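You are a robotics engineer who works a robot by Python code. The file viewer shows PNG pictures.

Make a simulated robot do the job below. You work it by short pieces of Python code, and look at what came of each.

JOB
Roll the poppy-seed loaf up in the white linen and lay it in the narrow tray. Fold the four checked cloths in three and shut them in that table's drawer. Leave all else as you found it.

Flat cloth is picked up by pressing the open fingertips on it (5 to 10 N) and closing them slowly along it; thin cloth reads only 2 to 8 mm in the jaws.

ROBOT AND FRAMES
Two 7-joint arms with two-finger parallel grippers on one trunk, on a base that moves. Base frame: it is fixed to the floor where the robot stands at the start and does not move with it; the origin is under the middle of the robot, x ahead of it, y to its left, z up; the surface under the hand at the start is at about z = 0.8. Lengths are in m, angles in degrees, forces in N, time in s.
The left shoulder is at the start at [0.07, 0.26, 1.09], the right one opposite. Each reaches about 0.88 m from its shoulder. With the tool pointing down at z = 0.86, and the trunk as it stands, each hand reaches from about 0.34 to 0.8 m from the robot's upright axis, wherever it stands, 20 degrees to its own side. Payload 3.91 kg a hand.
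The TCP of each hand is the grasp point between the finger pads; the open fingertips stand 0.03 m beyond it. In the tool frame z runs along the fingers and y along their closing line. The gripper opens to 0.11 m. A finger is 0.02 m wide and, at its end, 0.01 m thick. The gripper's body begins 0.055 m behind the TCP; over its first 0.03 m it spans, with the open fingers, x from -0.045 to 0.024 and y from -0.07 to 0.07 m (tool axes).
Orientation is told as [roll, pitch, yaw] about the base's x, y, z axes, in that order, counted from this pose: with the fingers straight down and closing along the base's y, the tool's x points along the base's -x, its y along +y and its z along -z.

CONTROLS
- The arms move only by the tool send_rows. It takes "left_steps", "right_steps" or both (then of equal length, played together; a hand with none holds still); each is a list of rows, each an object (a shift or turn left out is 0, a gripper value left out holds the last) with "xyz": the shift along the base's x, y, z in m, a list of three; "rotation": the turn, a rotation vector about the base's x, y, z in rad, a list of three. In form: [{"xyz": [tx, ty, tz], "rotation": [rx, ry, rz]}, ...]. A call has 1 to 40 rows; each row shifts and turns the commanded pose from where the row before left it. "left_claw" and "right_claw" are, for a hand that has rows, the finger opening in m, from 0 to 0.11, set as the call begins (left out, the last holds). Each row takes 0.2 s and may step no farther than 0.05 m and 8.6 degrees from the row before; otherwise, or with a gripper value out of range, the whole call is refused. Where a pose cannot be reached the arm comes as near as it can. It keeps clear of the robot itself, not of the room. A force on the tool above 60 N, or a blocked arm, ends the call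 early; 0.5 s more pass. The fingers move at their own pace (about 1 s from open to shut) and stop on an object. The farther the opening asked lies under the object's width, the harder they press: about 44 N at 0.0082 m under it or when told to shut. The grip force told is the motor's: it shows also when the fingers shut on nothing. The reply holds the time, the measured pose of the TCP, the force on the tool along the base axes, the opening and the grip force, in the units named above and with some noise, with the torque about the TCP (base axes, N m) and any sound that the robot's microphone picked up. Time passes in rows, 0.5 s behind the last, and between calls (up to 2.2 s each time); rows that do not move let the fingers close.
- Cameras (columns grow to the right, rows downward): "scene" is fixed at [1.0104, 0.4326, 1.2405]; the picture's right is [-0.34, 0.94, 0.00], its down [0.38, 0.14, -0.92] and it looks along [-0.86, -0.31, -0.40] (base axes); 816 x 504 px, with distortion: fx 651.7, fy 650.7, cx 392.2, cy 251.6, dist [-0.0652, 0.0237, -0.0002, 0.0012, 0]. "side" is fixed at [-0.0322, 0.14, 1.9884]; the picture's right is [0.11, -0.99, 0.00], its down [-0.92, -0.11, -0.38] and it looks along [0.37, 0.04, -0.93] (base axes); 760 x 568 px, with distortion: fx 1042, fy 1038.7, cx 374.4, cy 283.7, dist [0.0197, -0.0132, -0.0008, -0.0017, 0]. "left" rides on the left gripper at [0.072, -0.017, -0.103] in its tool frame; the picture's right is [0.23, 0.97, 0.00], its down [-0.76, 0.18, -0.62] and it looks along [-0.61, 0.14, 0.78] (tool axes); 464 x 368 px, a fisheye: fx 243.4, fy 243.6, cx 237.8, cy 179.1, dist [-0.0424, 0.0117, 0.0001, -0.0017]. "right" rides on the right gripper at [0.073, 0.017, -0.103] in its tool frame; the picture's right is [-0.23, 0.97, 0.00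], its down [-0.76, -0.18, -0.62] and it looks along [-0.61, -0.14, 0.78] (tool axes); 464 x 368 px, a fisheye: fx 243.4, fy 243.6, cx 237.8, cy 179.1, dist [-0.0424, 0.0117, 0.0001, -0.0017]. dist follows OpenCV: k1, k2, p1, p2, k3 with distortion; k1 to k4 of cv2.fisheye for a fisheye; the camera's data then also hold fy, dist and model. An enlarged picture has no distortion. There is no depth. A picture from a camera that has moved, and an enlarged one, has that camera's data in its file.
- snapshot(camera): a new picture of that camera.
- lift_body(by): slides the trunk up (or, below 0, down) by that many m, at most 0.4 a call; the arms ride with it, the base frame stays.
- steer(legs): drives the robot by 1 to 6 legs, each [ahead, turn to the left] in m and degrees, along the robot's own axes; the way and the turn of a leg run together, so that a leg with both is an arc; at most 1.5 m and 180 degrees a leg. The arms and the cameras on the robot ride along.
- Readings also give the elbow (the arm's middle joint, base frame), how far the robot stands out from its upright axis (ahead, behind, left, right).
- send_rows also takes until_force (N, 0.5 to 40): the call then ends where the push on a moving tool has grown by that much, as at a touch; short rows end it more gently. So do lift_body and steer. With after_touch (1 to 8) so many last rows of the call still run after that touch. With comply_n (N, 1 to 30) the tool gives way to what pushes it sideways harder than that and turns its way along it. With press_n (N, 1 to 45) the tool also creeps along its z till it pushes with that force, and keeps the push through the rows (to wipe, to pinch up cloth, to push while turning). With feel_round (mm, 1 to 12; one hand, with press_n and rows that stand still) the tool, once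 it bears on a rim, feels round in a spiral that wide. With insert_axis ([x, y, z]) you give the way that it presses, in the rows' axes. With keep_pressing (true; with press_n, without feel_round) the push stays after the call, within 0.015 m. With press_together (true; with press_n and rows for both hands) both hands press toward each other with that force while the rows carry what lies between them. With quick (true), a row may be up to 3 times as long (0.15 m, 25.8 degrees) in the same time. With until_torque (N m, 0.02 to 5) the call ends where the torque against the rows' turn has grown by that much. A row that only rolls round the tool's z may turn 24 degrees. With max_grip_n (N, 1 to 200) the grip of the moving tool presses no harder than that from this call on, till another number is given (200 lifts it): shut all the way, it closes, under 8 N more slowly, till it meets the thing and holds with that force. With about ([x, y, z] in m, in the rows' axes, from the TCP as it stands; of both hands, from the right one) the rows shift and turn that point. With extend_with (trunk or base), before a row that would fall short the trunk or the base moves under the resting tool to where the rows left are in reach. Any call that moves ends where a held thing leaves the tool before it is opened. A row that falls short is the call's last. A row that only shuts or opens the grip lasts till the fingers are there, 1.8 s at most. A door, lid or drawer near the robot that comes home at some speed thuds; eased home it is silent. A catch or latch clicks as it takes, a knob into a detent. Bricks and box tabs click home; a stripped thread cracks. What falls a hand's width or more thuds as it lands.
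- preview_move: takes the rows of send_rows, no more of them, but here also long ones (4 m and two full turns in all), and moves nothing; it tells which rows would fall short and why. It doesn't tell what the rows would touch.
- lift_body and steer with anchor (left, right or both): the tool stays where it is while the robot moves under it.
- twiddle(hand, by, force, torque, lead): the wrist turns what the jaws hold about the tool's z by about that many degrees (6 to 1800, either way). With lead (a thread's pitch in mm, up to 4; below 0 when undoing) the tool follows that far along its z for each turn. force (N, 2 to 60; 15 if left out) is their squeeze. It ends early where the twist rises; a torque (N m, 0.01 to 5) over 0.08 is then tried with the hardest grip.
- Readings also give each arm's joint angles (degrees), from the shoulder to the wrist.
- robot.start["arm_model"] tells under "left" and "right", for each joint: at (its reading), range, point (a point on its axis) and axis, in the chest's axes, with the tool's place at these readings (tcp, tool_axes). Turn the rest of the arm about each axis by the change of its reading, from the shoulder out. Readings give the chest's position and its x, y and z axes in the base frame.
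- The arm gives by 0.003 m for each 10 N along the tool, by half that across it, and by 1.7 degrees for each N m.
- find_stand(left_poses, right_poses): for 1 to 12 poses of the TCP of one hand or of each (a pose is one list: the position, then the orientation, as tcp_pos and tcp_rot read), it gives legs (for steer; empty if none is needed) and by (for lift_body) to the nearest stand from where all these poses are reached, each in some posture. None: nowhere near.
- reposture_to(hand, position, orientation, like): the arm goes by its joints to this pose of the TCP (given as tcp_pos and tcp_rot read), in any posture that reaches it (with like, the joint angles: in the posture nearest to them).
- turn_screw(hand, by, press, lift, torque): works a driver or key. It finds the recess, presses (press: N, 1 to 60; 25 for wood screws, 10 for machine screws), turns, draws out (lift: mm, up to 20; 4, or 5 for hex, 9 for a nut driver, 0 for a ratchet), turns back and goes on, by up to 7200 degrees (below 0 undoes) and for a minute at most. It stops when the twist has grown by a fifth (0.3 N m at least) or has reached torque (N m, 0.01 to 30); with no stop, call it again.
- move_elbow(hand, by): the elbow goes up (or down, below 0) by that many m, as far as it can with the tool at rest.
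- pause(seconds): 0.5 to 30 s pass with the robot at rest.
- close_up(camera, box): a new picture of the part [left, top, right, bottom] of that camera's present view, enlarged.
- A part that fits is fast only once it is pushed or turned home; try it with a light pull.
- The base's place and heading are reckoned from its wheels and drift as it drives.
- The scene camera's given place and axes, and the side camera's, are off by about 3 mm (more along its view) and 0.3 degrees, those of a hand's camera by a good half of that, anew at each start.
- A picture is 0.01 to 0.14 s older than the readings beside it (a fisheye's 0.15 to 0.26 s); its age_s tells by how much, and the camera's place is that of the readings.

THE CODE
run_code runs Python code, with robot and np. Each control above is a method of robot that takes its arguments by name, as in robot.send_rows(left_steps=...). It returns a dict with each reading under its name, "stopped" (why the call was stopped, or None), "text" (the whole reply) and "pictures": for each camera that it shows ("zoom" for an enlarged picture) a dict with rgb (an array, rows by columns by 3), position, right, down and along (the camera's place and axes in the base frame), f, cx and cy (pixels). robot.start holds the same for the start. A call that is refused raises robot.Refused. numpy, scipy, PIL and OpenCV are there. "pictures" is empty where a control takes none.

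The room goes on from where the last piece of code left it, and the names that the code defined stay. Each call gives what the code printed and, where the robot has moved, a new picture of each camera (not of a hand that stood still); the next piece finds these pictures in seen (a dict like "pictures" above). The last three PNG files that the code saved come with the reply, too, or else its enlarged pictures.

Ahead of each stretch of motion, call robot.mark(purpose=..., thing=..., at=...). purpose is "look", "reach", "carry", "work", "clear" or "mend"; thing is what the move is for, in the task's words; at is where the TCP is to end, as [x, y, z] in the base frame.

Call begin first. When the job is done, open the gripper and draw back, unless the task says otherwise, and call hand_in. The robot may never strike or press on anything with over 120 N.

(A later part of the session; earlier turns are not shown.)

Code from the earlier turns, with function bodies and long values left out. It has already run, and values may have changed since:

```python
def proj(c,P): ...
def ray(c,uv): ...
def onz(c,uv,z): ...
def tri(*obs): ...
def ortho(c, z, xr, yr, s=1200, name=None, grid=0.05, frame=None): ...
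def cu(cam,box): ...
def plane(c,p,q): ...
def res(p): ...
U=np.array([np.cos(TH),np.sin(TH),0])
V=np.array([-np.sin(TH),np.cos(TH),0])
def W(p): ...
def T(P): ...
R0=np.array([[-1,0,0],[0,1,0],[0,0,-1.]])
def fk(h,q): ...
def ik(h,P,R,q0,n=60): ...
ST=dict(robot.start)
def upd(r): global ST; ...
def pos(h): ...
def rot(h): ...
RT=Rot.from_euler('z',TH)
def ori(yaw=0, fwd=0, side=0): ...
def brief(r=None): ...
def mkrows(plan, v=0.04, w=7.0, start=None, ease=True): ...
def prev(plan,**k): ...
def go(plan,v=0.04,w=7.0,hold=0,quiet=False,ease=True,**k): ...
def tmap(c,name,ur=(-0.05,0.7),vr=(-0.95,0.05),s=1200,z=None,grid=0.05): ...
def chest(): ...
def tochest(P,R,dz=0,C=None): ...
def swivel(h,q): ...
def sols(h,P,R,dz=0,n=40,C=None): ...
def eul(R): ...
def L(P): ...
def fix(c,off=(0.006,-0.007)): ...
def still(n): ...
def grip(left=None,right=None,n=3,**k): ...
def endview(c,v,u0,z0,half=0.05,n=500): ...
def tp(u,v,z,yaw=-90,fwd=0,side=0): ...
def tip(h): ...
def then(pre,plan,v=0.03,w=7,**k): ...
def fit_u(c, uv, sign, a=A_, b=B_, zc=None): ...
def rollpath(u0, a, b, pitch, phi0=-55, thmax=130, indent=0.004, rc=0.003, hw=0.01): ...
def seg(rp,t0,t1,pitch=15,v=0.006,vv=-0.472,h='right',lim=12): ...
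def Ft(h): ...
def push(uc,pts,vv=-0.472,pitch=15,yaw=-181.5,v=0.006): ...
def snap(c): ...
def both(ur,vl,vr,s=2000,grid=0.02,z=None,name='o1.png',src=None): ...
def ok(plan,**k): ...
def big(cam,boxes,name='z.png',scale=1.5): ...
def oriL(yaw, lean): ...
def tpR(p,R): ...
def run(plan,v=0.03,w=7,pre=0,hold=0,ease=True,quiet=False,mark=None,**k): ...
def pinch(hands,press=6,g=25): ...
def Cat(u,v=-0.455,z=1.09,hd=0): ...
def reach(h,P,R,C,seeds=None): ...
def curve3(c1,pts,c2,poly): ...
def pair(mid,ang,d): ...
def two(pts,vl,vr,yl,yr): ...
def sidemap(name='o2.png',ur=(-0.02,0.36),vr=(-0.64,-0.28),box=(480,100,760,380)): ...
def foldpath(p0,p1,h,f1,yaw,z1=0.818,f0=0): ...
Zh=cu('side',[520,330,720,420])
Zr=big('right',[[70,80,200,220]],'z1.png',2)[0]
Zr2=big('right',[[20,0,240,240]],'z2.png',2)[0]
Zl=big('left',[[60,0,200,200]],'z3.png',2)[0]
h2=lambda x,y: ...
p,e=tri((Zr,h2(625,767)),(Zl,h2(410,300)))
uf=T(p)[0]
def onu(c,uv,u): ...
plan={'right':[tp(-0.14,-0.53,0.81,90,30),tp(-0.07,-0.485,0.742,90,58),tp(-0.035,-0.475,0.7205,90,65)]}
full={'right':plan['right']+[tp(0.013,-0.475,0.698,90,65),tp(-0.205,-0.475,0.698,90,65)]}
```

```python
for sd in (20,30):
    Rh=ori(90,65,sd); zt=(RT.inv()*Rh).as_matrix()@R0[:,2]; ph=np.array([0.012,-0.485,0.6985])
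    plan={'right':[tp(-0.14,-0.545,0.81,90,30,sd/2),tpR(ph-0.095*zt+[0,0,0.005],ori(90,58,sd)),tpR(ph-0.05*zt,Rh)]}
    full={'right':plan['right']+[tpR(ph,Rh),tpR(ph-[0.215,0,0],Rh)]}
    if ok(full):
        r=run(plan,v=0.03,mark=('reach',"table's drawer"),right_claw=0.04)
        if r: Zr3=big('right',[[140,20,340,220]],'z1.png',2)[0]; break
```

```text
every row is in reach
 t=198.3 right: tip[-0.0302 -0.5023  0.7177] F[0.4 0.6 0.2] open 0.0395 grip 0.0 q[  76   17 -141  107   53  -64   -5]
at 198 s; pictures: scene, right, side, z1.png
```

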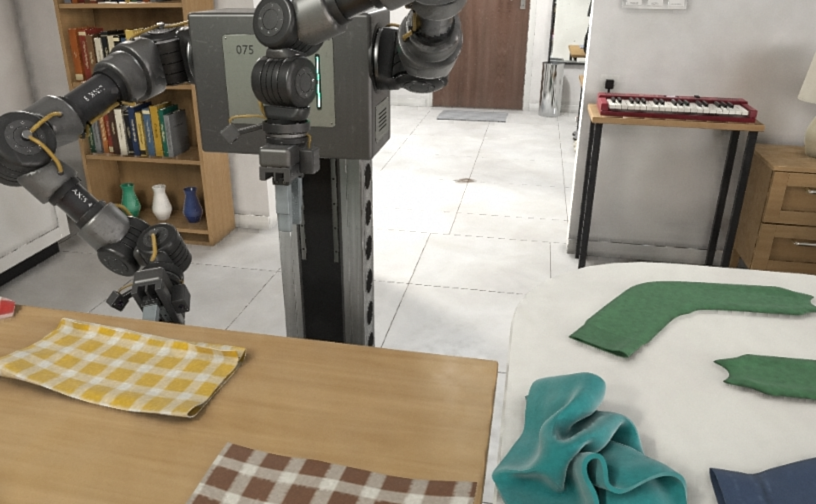

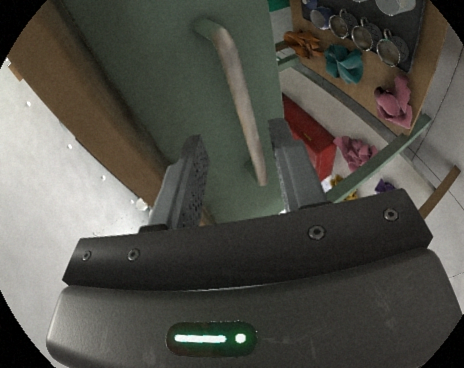

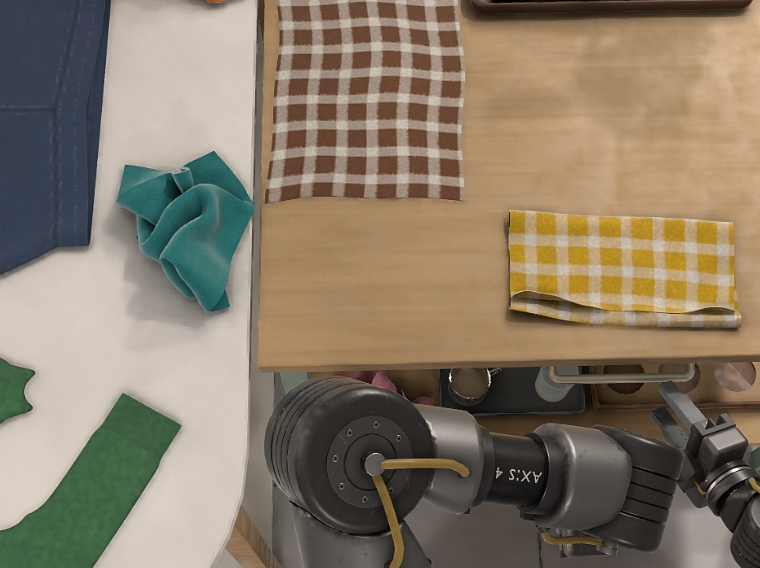

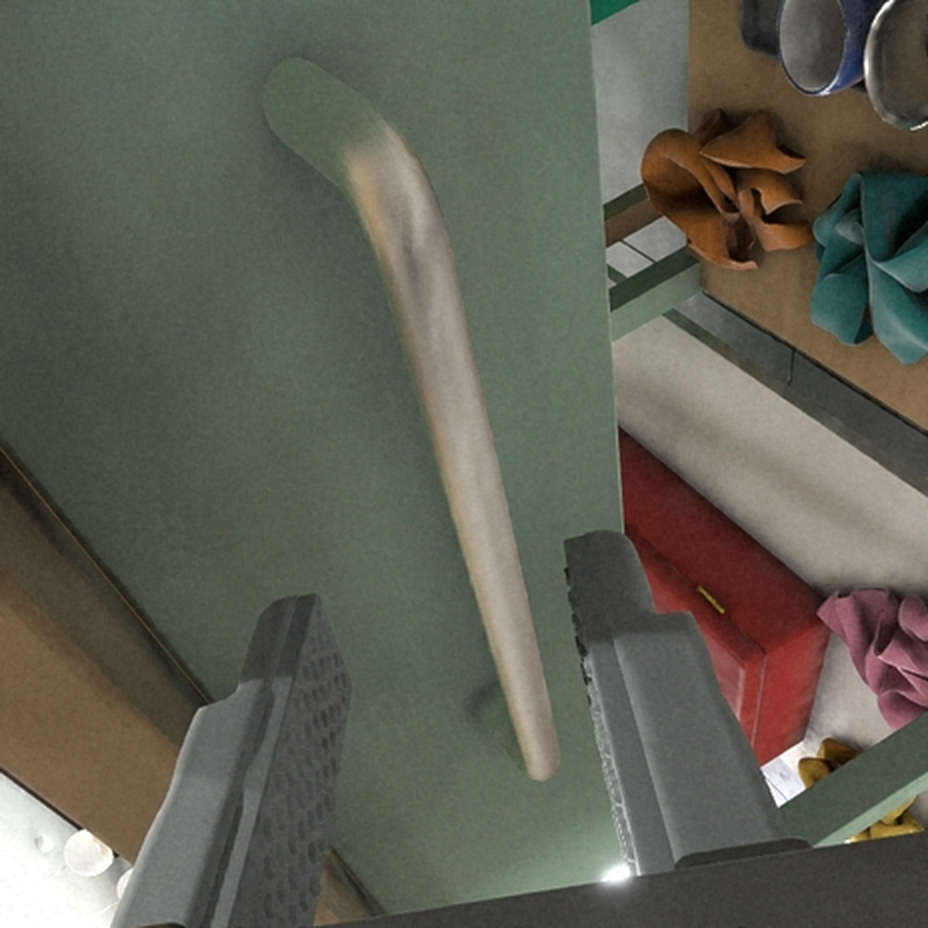

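```python
B=curve3(Zr3,[h2(420,300),h2(475,500),h2(510,640)],Zr,[h2(445,310),h2(480,370),h2(560,500),h2(650,650),h2(700,735)])
p,e=tri((Zr3,h2(297,92)),(Zr,h2(325,297))); print('right foot',T(p),e)
ub,zb=B[:,0].mean(),B[:,2].mean(); print(ub,zb)
```

```text
(210.0, 150.0) [ 0.0071 -0.532   0.6949] [0.0, 0.0]
(237.5, 250.0) [ 0.0069 -0.4862  0.6944] [0.0001, 0.0001]
(255.0, 320.0) [ 0.0064 -0.4377  0.6948] [0.0001, 0.0001]
right foot [ 0.0405 -0.5531  0.6945] [0.0017, 0.0017]
0.006788635980442565 0.6947
at 198 s; pictures: none, as the robot has not moved
```

```python
ph=np.array([0.016,-0.485,0.6905])
r=run({'right':[tpR(ph-0.02*zt,Rh),tpR(ph,Rh)]},v=0.012,mark=('reach',"table's drawer"),right_claw=0.03)
grip(right=0.0,n=3,max_grip_n=35)
if 0.005<ST['right_opening']<0.016:
    r=run({'right':[tpR(tip('right')-[0.03,0,0],Rh)]},v=0.006,mark=('work',"table's drawer"),until_force=30,ease=False)
```

```text
t=200.0 right: tip[ 0.0167 -0.4851  0.6909] F[0.4 0.1 0.4] open 0.0295 grip 0.1 q[  67   20 -123   95   33  -55   -1]
t=201.8 stopped=None
 left: T[-0.1957 -0.3373  0.9057] rot[-3.9, 0.1, 98.5] F[-0.2, -0.3, -0.1] open 0.0305 grip 0.0 q[119.4, 15.8, -110.8, 126.9, -64.7, 11.8, -70.7] elb[-0.216 -0.117  1.262]
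 right: T[-0.009  -0.4954  0.7018] rot[-66.2, -8.1, 116.3] F[0.5, -0.3, 0.3] open 0.0118 grip 35.5 q[67.0, 20.0, -122.4, 95.0, 32.7, -54.8, -1.3] elb[-0.211 -0.816  0.931]
 base T[-0.6103 -0.4539] hd 0.4 chest z 1.0888
 t=203.5 right: tip[-0.0092 -0.4852  0.6898] F[ 7.5 -1.6  0.3] open 0.0118 grip 35.8 q[  65   20 -123   99   42  -58  -10]
at 203 s; pictures: scene, right, side
```

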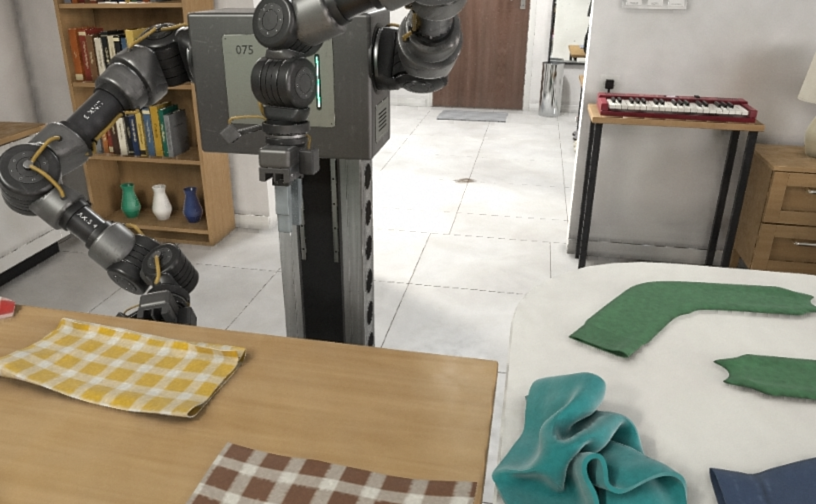

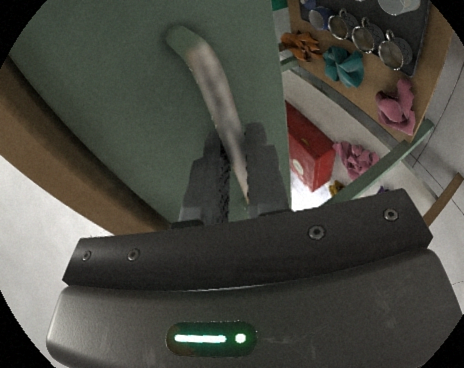

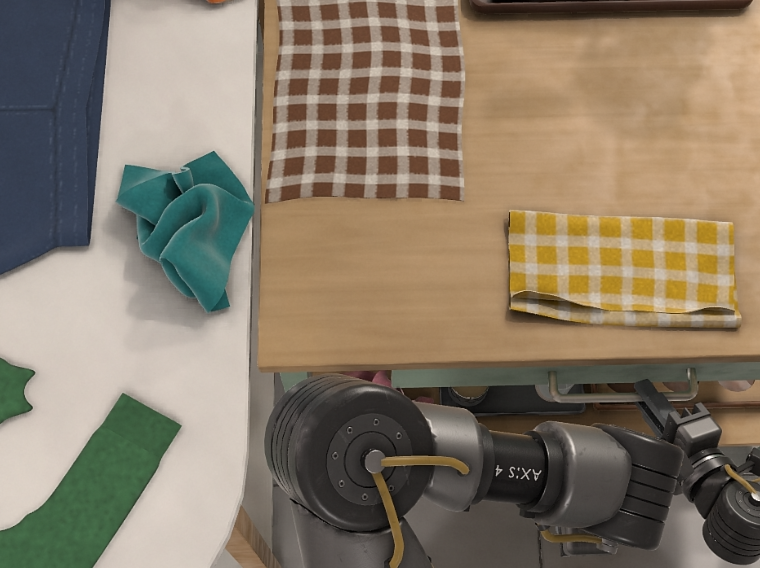

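```python
print('column foot',[T(onz(Zr2,h2(920,450),0.19))], T(onz(seen['side'],(0,0),0.8)))
r=run({'right':[tpR(tip('right')-[0.215,0,0],Rh)]},v=0.012,mark=('work',"table's drawer"),until_force=20,comply_n=6,ease=False)
Zs=cu('side',[380,330,760,568])
```

```text
column foot [array([-0.3936, -0.6366,  0.19  ])] [0.5341 0.3618 0.8   ]
 t=212.6 right: tip[-0.2235 -0.4845  0.6892] F[6.5 1.1 0.3] open 0.0118 grip 35.9 q[ 15  18 -97 125  85 -38 -95]
at 213 s; pictures: scene, right, side, 261_zoom.png
```

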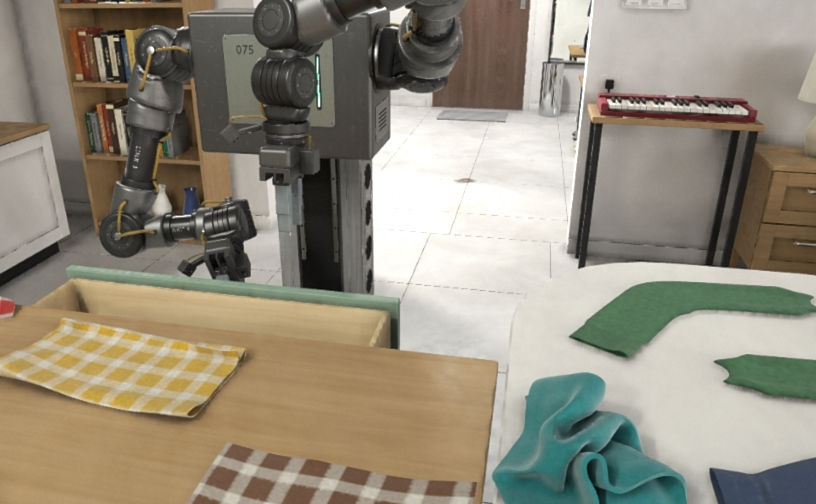

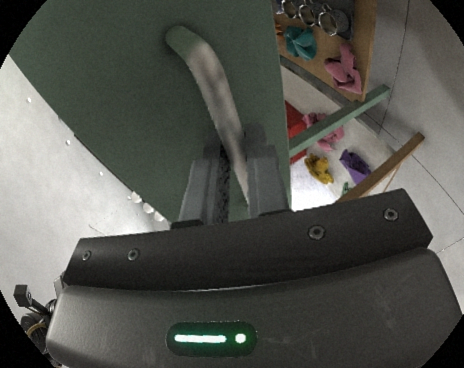

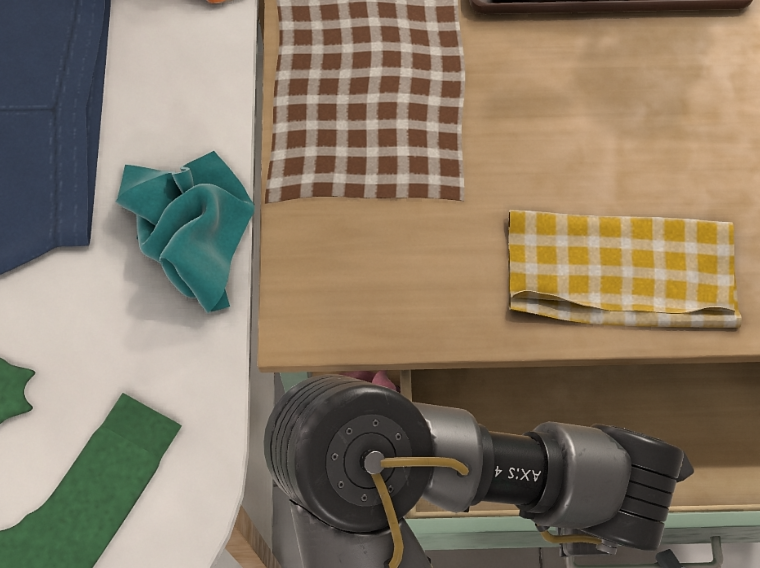

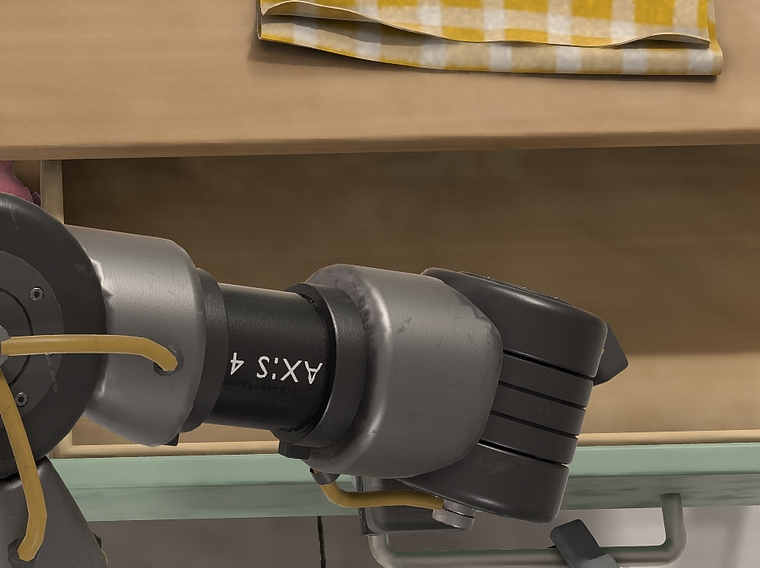

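```python
p0=tip('right'); pl=tip('left')
plan={'right':[tpR(p0-0.03*zt+[0,0,0.002],ori(90,62,22)),tp(-0.265,-0.53,0.76,100,38,18),tp(-0.22,-0.57,0.84,135,12,6),tp(-0.15,-0.58,0.87,176,0,0)],
      'left':[tp(pl[0],pl[1],pl[2],-268,4),tp(-0.19,-0.33,0.878,-255,3),tp(-0.17,-0.33,0.878,-220,2),tp(-0.14,-0.335,0.87,-184,0)]}
r=run(plan,v=[0.012,0.03,0.035,0.035],pre=2,mark=('clear',"table's drawer"),right_claw=0.045,left_claw=0.045)
```

```text
NOT RUN 21 right hand would fall short: row 7, 8, 9, 10, 11, 12, 13, 14, 15, 16, 17, 18, 19 (row 7: joint 4, 5 at its end (1 is at the shoulder); short by 0.014 m and 4.0 degrees; another posture of the arm reaches the last pose; with extend_with the robot looks for a place from which the rows are in reach)
at 213 s; pictures: scene, side
```

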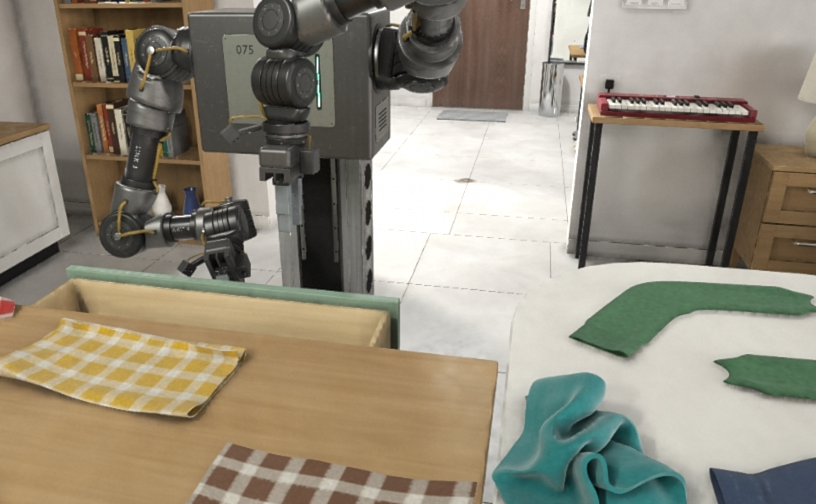

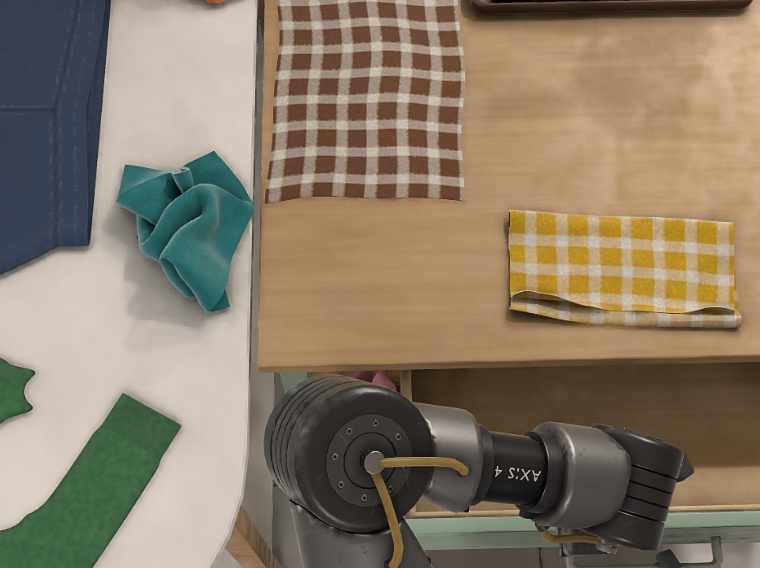

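```python
def tryp(plan,**k):
    rows=mkrows(plan,**k); t=robot.preview_move(**{h:x[:40] for h,x in rows.items()})['text']; return len(next(iter(rows.values()))),t[:230]
b0=tpR(p0-0.028*zt+[0,0,0.002],ori(90,64,22))
c={
'A':[b0,tp(-0.255,-0.52,0.76,90,65,22),tp(-0.2,-0.54,0.83,90,65,20),tp(-0.06,-0.56,0.86,100,55,15),tp(-0.06,-0.58,0.87,130,25,5),tp(-0.14,-0.58,0.87,176,0,0)],
'B':[b0,tp(-0.255,-0.53,0.76,90,65,35),tp(-0.2,-0.56,0.83,90,60,40),tp(-0.12,-0.58,0.87,120,35,30),tp(-0.14,-0.58,0.87,176,0,0)],
'C':[b0,tp(-0.255,-0.53,0.76,90,65,25),tp(-0.18,-0.55,0.82,90,60,25),tp(-0.08,-0.58,0.86,120,35,20),tp(-0.12,-0.58,0.87,176,0,0)],
'D':[b0,tp(-0.255,-0.53,0.76,90,60,45),tp(-0.2,-0.56,0.83,100,40,55),tp(-0.15,-0.58,0.87,130,10,40),tp(-0.14,-0.58,0.87,176,0,0)],
'E':[b0,tp(-0.255,-0.52,0.77,90,70,22),tp(-0.15,-0.54,0.82,90,70,20),tp(-0.02,-0.55,0.85,90,65,20),tp(-0.02,-0.57,0.87,120,30,10),tp(-0.12,-0.58,0.87,176,0,0)],
}
for k,w_ in c.items(): print(k,tryp({'right':w_},v=0.035))
```

```text
A (24, 'right hand would fall short: row 4, 5, 6, 8, 9, 10, 11, 12, 13, 14, 15, 16, 22, 23, 24 (row 4: joint 4 at its end (1 is at the shoulder); short by 0.028 m and 1.0 degrees; another posture of the arm reaches the last pose; with ext')
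B (20, 'right hand would fall short: row 4, 5, 6, 7, 8, 9, 10, 11, 12, 13 (row 4: joint 4 at its end (1 is at the shoulder); short by 0.018 m and 2.0 degrees; another posture of the arm reaches the last pose; with extend_with the robot lo')
C (21, 'right hand would fall short: row 4, 5, 6, 7, 8, 11 (row 4: joint 4 at its end (1 is at the shoulder); short by 0.023 m and 1.0 degrees; another posture of the arm reaches the last pose; with extend_with the robot looks for a place')
D (21, 'every row is in reach')
E (26, 'right hand would fall short: row 4 (row 4: joint 4 at its end (1 is at the shoulder); short by 0.009 m and 0.0 degrees; another posture of the arm reaches the last pose; with extend_with the robot looks for a place from which the ')
at 213 s; pictures: scene, side
```

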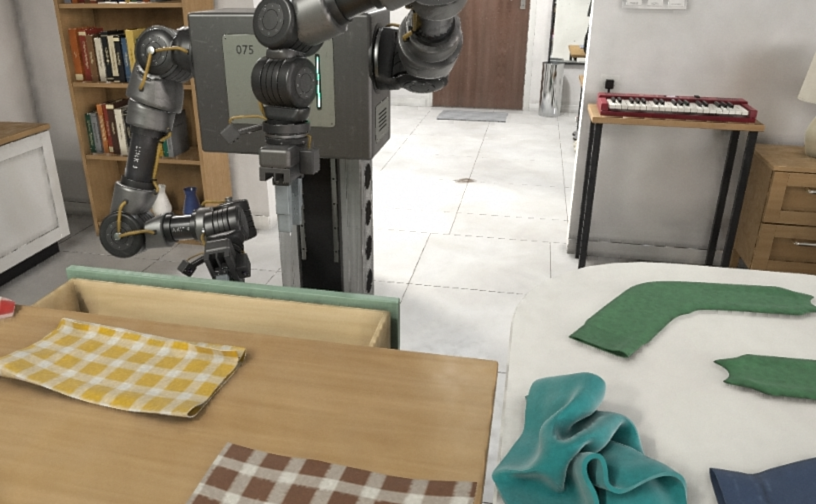

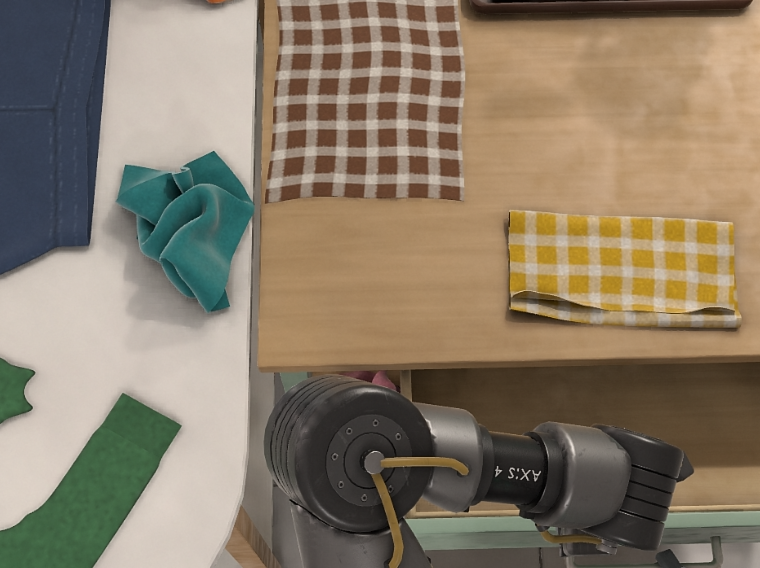

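```python
plan={'right':c['D'],'left':[tp(pl[0],pl[1],pl[2],-268,4),tp(-0.19,-0.33,0.878,-255,3),tp(-0.18,-0.33,0.878,-235,2),tp(-0.16,-0.33,0.875,-210,1),tp(-0.14,-0.335,0.87,-184,0)]}
r=run(plan,v=[0.014,0.035,0.035,0.035,0.035],pre=2,mark=('clear',"table's drawer"),right_claw=0.045,left_claw=0.045)
brief()
```

```text
t=219.7 right: tip[-0.1445 -0.5808  0.8714] F[0.2 0.3 0.2] open 0.0448 grip 0.0 q[ 115   18 -111  113  -69   18    9]
 t=219.7 left: tip[-0.1405 -0.335   0.8706] F[-0.4 -0.4  0.5] open 0.0455 grip 0.1 q[ 115   16 -110  112  -70   17    0]
t=219.7 stopped=None
 left: T[-0.1405 -0.3351  0.9006] rot[-0.3, 0.1, -176.1] F[-0.3, -0.4, 0.5] open 0.0455 grip 0.1 q[114.6, 16.1, -110.2, 111.6, -69.6, 17.2, -0.3] elb[-0.203 -0.115  1.234]
 right: T[-0.1442 -0.5809  0.9014] rot[-0.1, -0.7, -176.4] F[0.2, 0.3, 0.2] open 0.0448 grip 0.0 q[115.2, 18.3, -110.8, 113.4, -68.9, 17.7, 8.8] elb[-0.202 -0.804  1.236]
 base T[-0.6103 -0.4539] hd 0.4 chest z 1.0886
at 220 s; pictures: scene, right, left, side
```

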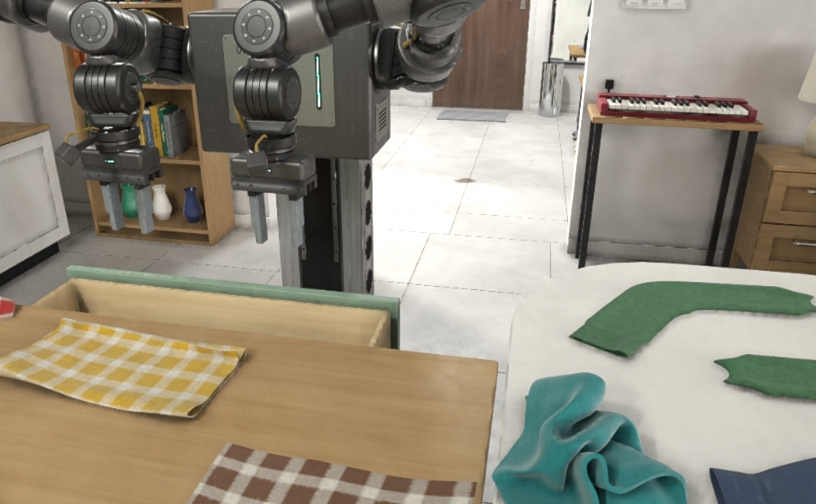

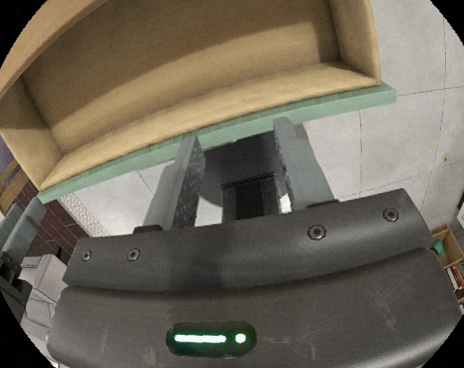

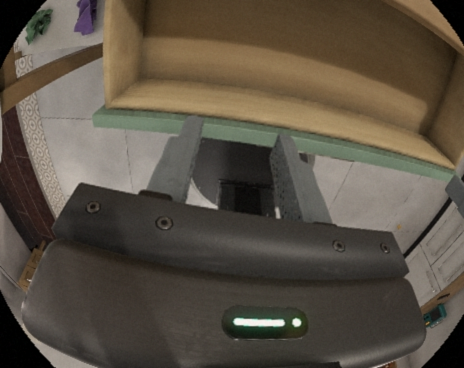

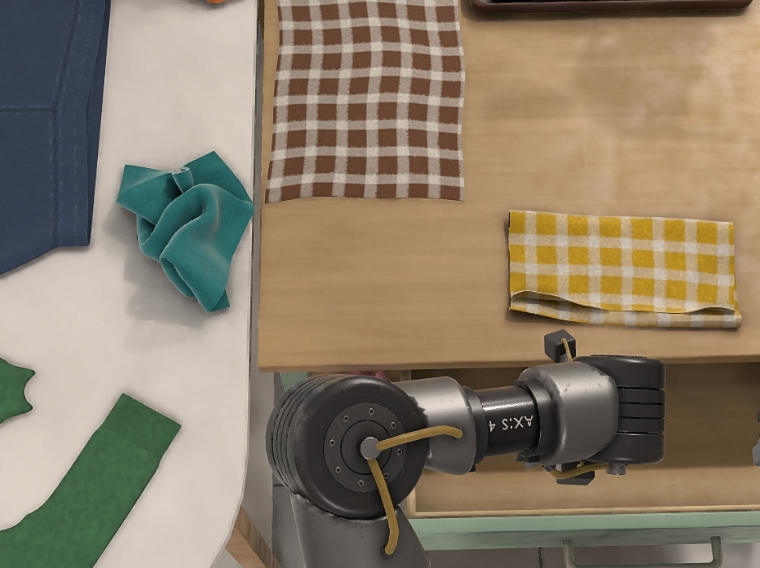

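```python
sl,sr=seen['left'],seen['right']
for n,a,b in [('floor L',(139,79),(64,153)),('floor R',(423,135),(338,61)),('rim L',(111,104),(43,184)),('rim R',(455,167),(374,78)),('front top L',(94,114),(38,194))]:
    p,e=tri((sl,a),(sr,b)); print(n,T(p),e)
print('column foot',T(onz(sl,(245,181),0.19)),T(onz(sr,(250,178),0.19)), 'base front',T(onz(sl,(190,180),0.19)))
p,e=tri((sl,(218,179)),(sr,(222,186))); print(T(p),e)
```

```text
floor L [-0.1701 -0.1835  0.6486] [0.0027, 0.0027]
floor R [-0.1753 -0.7336  0.6406] [0.0014, 0.0014]
rim L [-0.1771 -0.1802  0.7413] [0.0021, 0.0021]
rim R [-0.1725 -0.7368  0.754 ] [0.0011, 0.0011]
front top L [-0.1858 -0.1604  0.7547] [0.0021, 0.0021]
column foot [-0.7103 -0.4515  0.19  ] [-0.7151 -0.4531  0.19  ] base front [-0.7425 -0.2148  0.19  ]
[-0.6913 -0.3351  0.2251] [0.0014, 0.0014]
at 220 s; pictures: none, as the robot has not moved
```

```python
for cz in(1.09,1.14):
  print(cz,[(d,f,z,(lambda b:b[0] if b else None)(reach('left',*tp(d,-0.455+0.11,z,-180,f),Cat(0,z=cz)))) for d,f,z in[(0.275,0,0.85),(0.3,0,0.83),(0.275,5,0.75),(0.275,12,0.70),(0.275,12,0.65)]])
robot.mark(purpose='reach',thing='yellow checked cloth',at=L(W([0.11,-0.58,0.83])))
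r=upd(robot.steer(legs=[[0.24,0]])); brief()
both((-0.02,0.24),(-0.5,-0.26),(-0.66,-0.42),s=2500,src={'left':snap('left'),'right':snap('right')}); Zs=sidemap(ur=(-0.02,0.24))
```

```text
1.09 [(0.275, 0, 0.85, None), (0.3, 0, 0.83, None), (0.275, 5, 0.75, None), (0.275, 12, 0.7, None), (0.275, 12, 0.65, np.float64(5.4))]
1.14 [(0.275, 0, 0.85, None), (0.3, 0, 0.83, np.float64(1.3)), (0.275, 5, 0.75, np.float64(1.8)), (0.275, 12, 0.7, np.float64(5.4)), (0.275, 12, 0.65, np.float64(10.2))]
t=222.1 stopped=None
 left: T[ 0.103  -0.3337  0.9009] rot[-0.3, 0.1, -176.2] F[-0.3, -0.5, 0.2] open 0.0455 grip 0.0 q[114.6, 16.1, -110.2, 111.6, -69.6, 17.2, -0.3] elb[ 0.041 -0.113  1.234]
 right: T[ 0.099  -0.5789  0.9016] rot[-0.1, -0.6, -176.5] F[0.1, 0.1, 0.0] open 0.0448 grip 0.0 q[115.2, 18.2, -110.8, 113.4, -68.9, 17.7, 8.8] elb[ 0.04  -0.802  1.235]
 base T[-0.3689 -0.4531] hd 0.2 chest z 1.0886
at 222 s; pictures: scene, right, left, side, o1.png, o2.png
```

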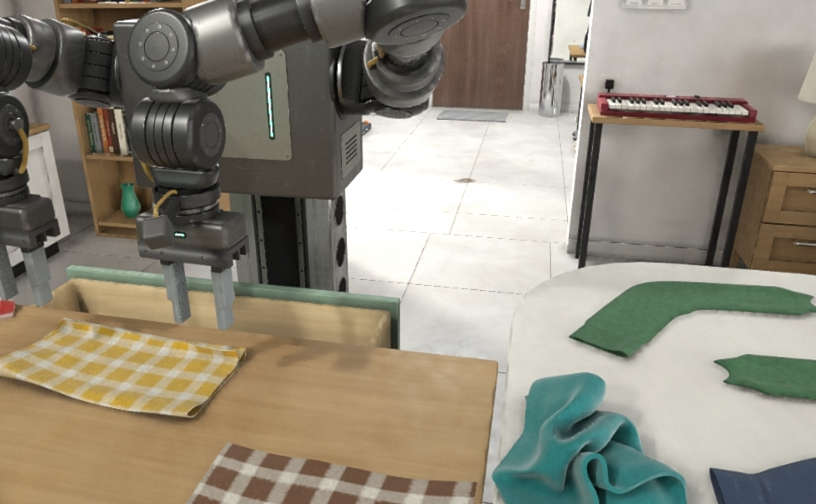

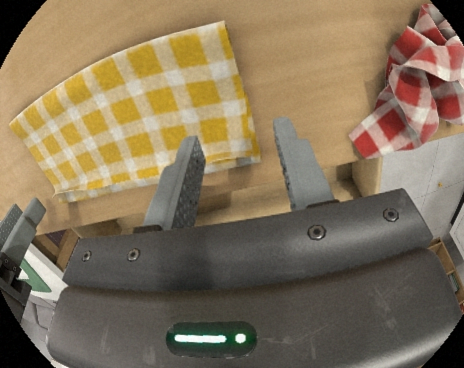

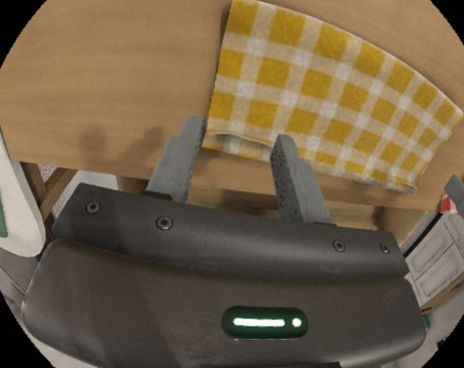

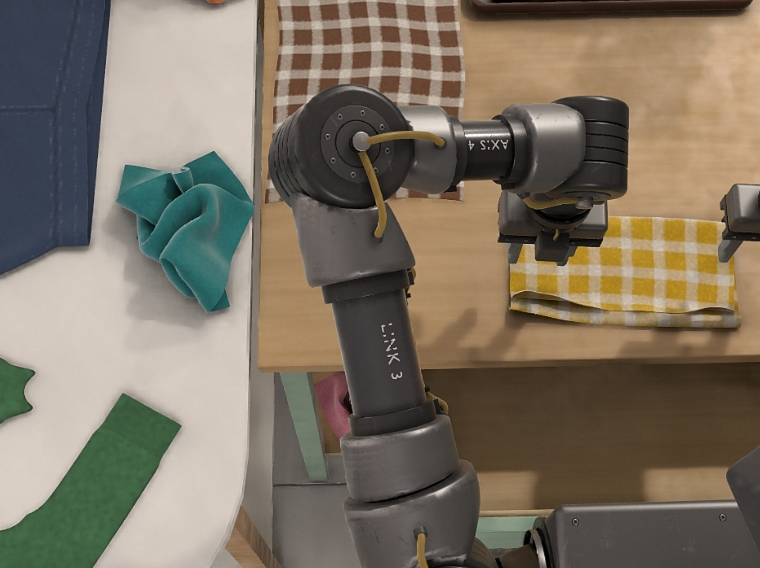

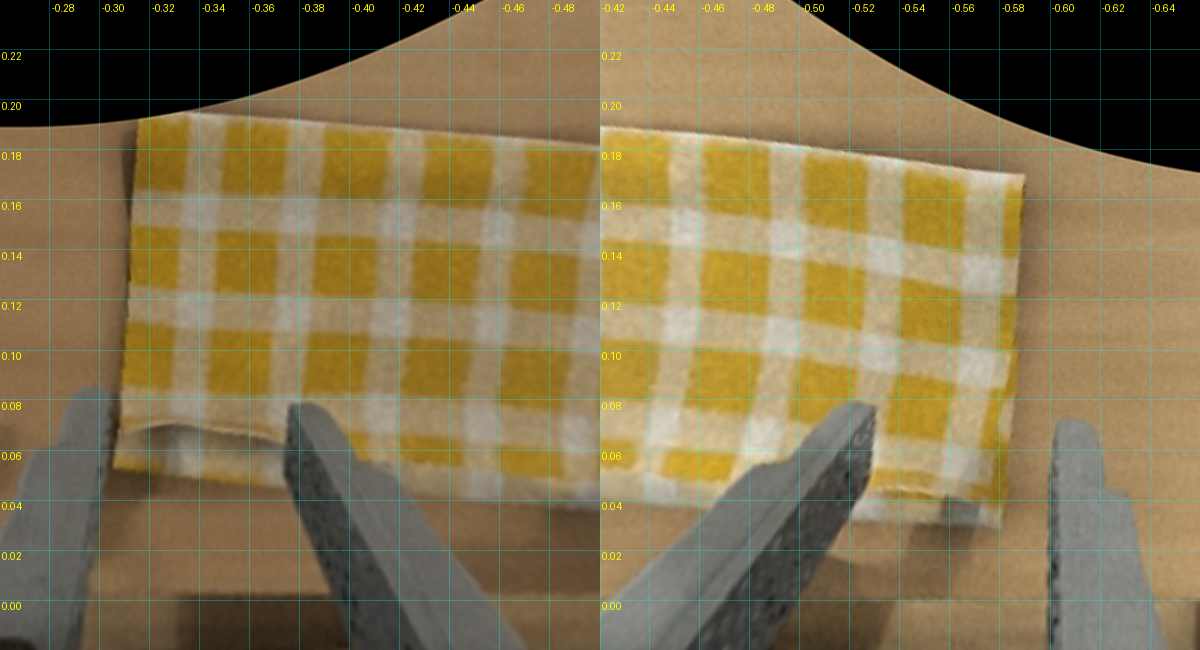

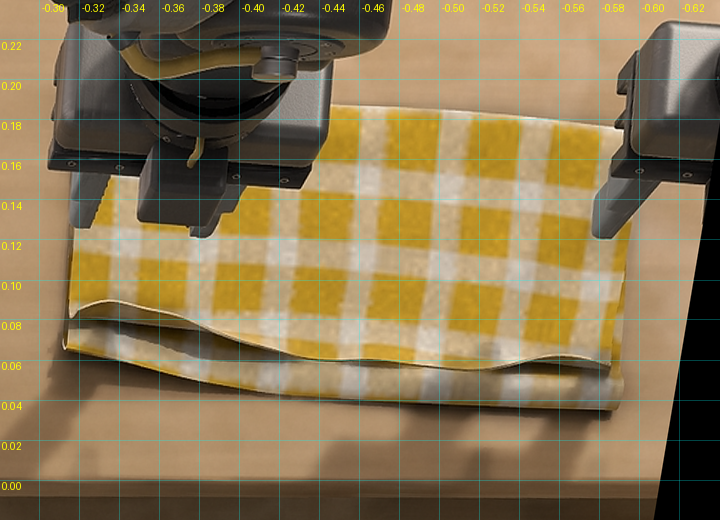

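```python
for cz in(1.17,1.20,1.23):
  print(cz,[(d,f,z,(lambda b:float(b[0]) if b else None)(reach('left',*tp(d,-0.455+0.105,z,-180,f),Cat(0,z=cz)))) for d,f,z in[(0.32,0,0.86),(0.29,0,0.84),(0.275,0,0.80),(0.275,5,0.76),(0.275,12,0.70),(0.275,12,0.65),(0.64,0,0.8),(0.66,0,0.8),(0.68,0,0.8)]])
```

```text
1.17 [(0.32, 0, 0.86, 4.6), (0.29, 0, 0.84, 1.5), (0.275, 0, 0.8, 2.6), (0.275, 5, 0.76, 4.6), (0.275, 12, 0.7, 10.5), (0.275, 12, 0.65, 11.4), (0.64, 0, 0.8, 18.4), (0.66, 0, 0.8, 16.0), (0.68, 0, 0.8, 9.4)]
1.2 [(0.32, 0, 0.86, 6.6), (0.29, 0, 0.84, 3.7), (0.275, 0, 0.8, 5.8), (0.275, 5, 0.76, 8.8), (0.275, 12, 0.7, 10.6), (0.275, 12, 0.65, 12.7), (0.64, 0, 0.8, 18.5), (0.66, 0, 0.8, 15.6), (0.68, 0, 0.8, 3.6)]
1.23 [(0.32, 0, 0.86, 9.3), (0.29, 0, 0.84, 6.8), (0.275, 0, 0.8, 9.8), (0.275, 5, 0.76, 13.5), (0.275, 12, 0.7, 12.0), (0.275, 12, 0.65, 15.9), (0.64, 0, 0.8, 18.8), (0.66, 0, 0.8, 13.7), (0.68, 0, 0.8, None)]
at 222 s; pictures: none, as the robot has not moved
```

```python
def endpinch(pl,pr,yaw,thing):
    r=run({'left':[tp(pl[0],pl[1],0.83,-180+yaw,0,-2),tp(pl[0],pl[1],0.807,-180+yaw,0,-2.5)],'right':[tp(pr[0],pr[1],0.83,180+yaw,0,2),tp(pr[0],pr[1],0.807,180+yaw,0,2.5)]},v=[0.02,0.012],mark=('reach',thing))
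    upd(robot.send_rows(left_steps=still(4),right_steps=still(4),press_n=7)); print('pressed',[(tip(h),Ft(h)) for h in('left','right')])
    e=W([*pr,0])-W([*pl,0]); e/=np.linalg.norm(e)
    st=lambda s:[{'xyz':L(s*e*k)} for k in(0.007,0.007,0.005)]+still(3)
    robot.mark(purpose='work',thing=thing,at=L(pos('left')+e*0.019))
    r=upd(robot.send_rows(left_steps=st(1),right_steps=st(-1),left_claw=0.0,right_claw=0.0,press_n=7,max_grip_n=25))
    print('shut',[(tip(h),Ft(h),ST[h+'_opening'],ST[h+'_grasp_force']) for h in('left','right')],r['stopped'])
endpinch((0.122,-0.3305),(0.104,-0.5655),-4.5,'yellow checked cloth')
Za=cu('scene',[0,290,280,460]); Zl=cu('left',[150,20,330,200]); Zr=cu('right',[140,20,320,200])
```

```text
t=223.8 left: tip[ 0.1224 -0.3309  0.8071] F[-0.4 -0.4  0.3] open 0.0455 grip 0.0 q[ 107   17 -113  107  -66   10   -6]
 t=223.8 right: tip[ 0.1047 -0.5655  0.8068] F[0.2 0.2 0.3] open 0.0448 grip 0.1 q[ 107   17 -113  112  -65    8    8]
pressed [(array([ 0.1227, -0.331 ,  0.8013]), array([-0.8,  1.1,  9.3])), (array([ 0.1044, -0.5649,  0.8031]), array([ 1.1, -1.2,  6.1]))]
shut [(array([ 0.1209, -0.351 ,  0.8022]), array([-1.4, -1.9,  7.8]), 0.0138, 17.6), (array([ 0.1055, -0.5457,  0.8026]), array([ 0.8, -0.6,  6.7]), 0.0142, 24.1)] None
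at 227 s; pictures: scene, right, left, side, 283_zoom.png, 284_zoom.png, 285_zoom.png
```

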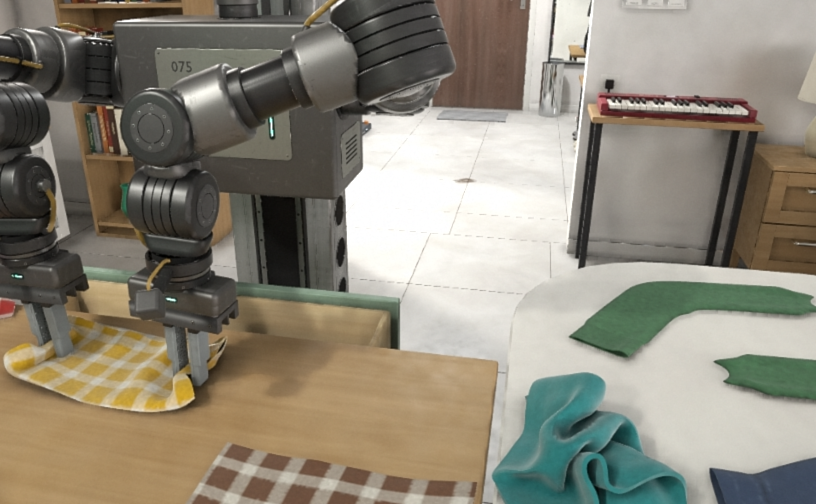

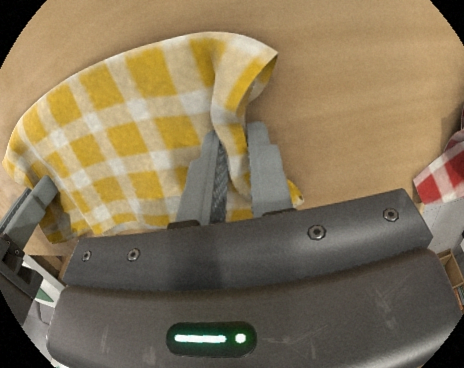

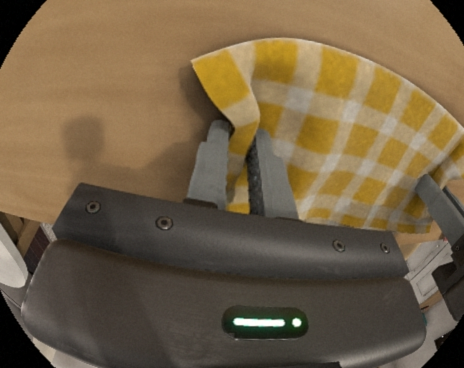

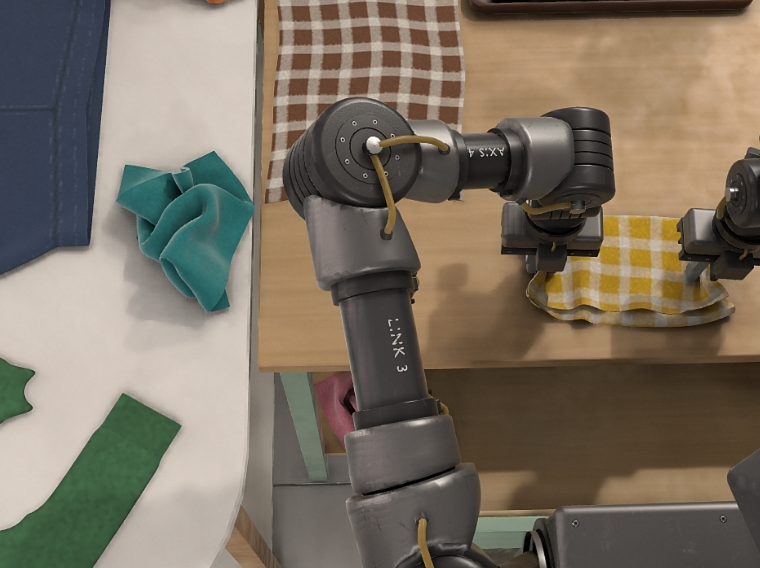

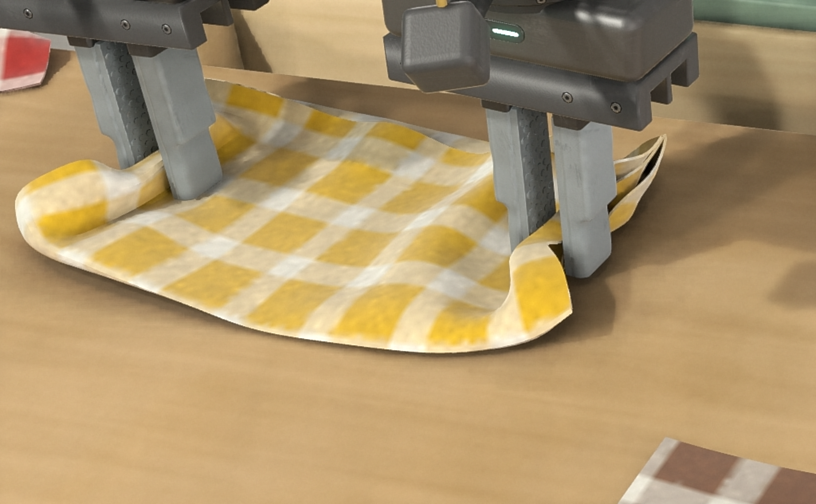

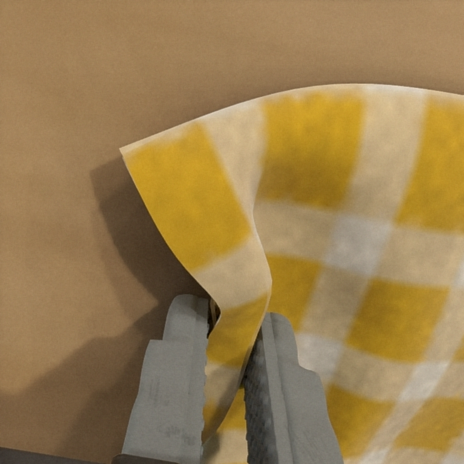

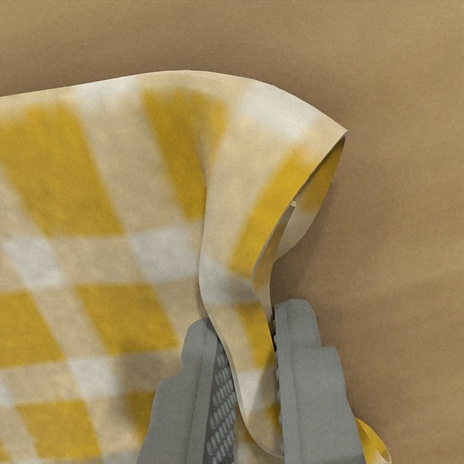

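```python
robot.mark(purpose='carry',thing='yellow checked cloth',at=L(W([-0.095,-0.36,0.685])))
r=upd(robot.lift_body(by=0.10)); brief()
Za=cu('scene',[0,220,280,420]); Zs=cu('side',[480,140,760,360])
```

```text
t=228.8 stopped=None
 left: T[ 0.1214 -0.3486  0.9288] rot[2.3, 0.3, -176.3] F[-0.4, -0.6, -0.1] open 0.0131 grip 23.0 q[105.4, 14.6, -112.7, 105.9, -65.8, 9.1, -4.1] elb[ 0.062 -0.123  1.276]
 right: T[ 0.1067 -0.5475  0.9291] rot[-2.5, -0.3, -176.4] F[0.1, 0.1, 0.0] open 0.014 grip 22.7 q[105.7, 14.5, -112.4, 109.2, -65.3, 8.3, 8.5] elb[ 0.065 -0.777  1.278]
 base T[-0.369  -0.4531] hd 0.2 chest z 1.1884
at 229 s; pictures: scene, right, left, side, 288_zoom.png, 289_zoom.png
```

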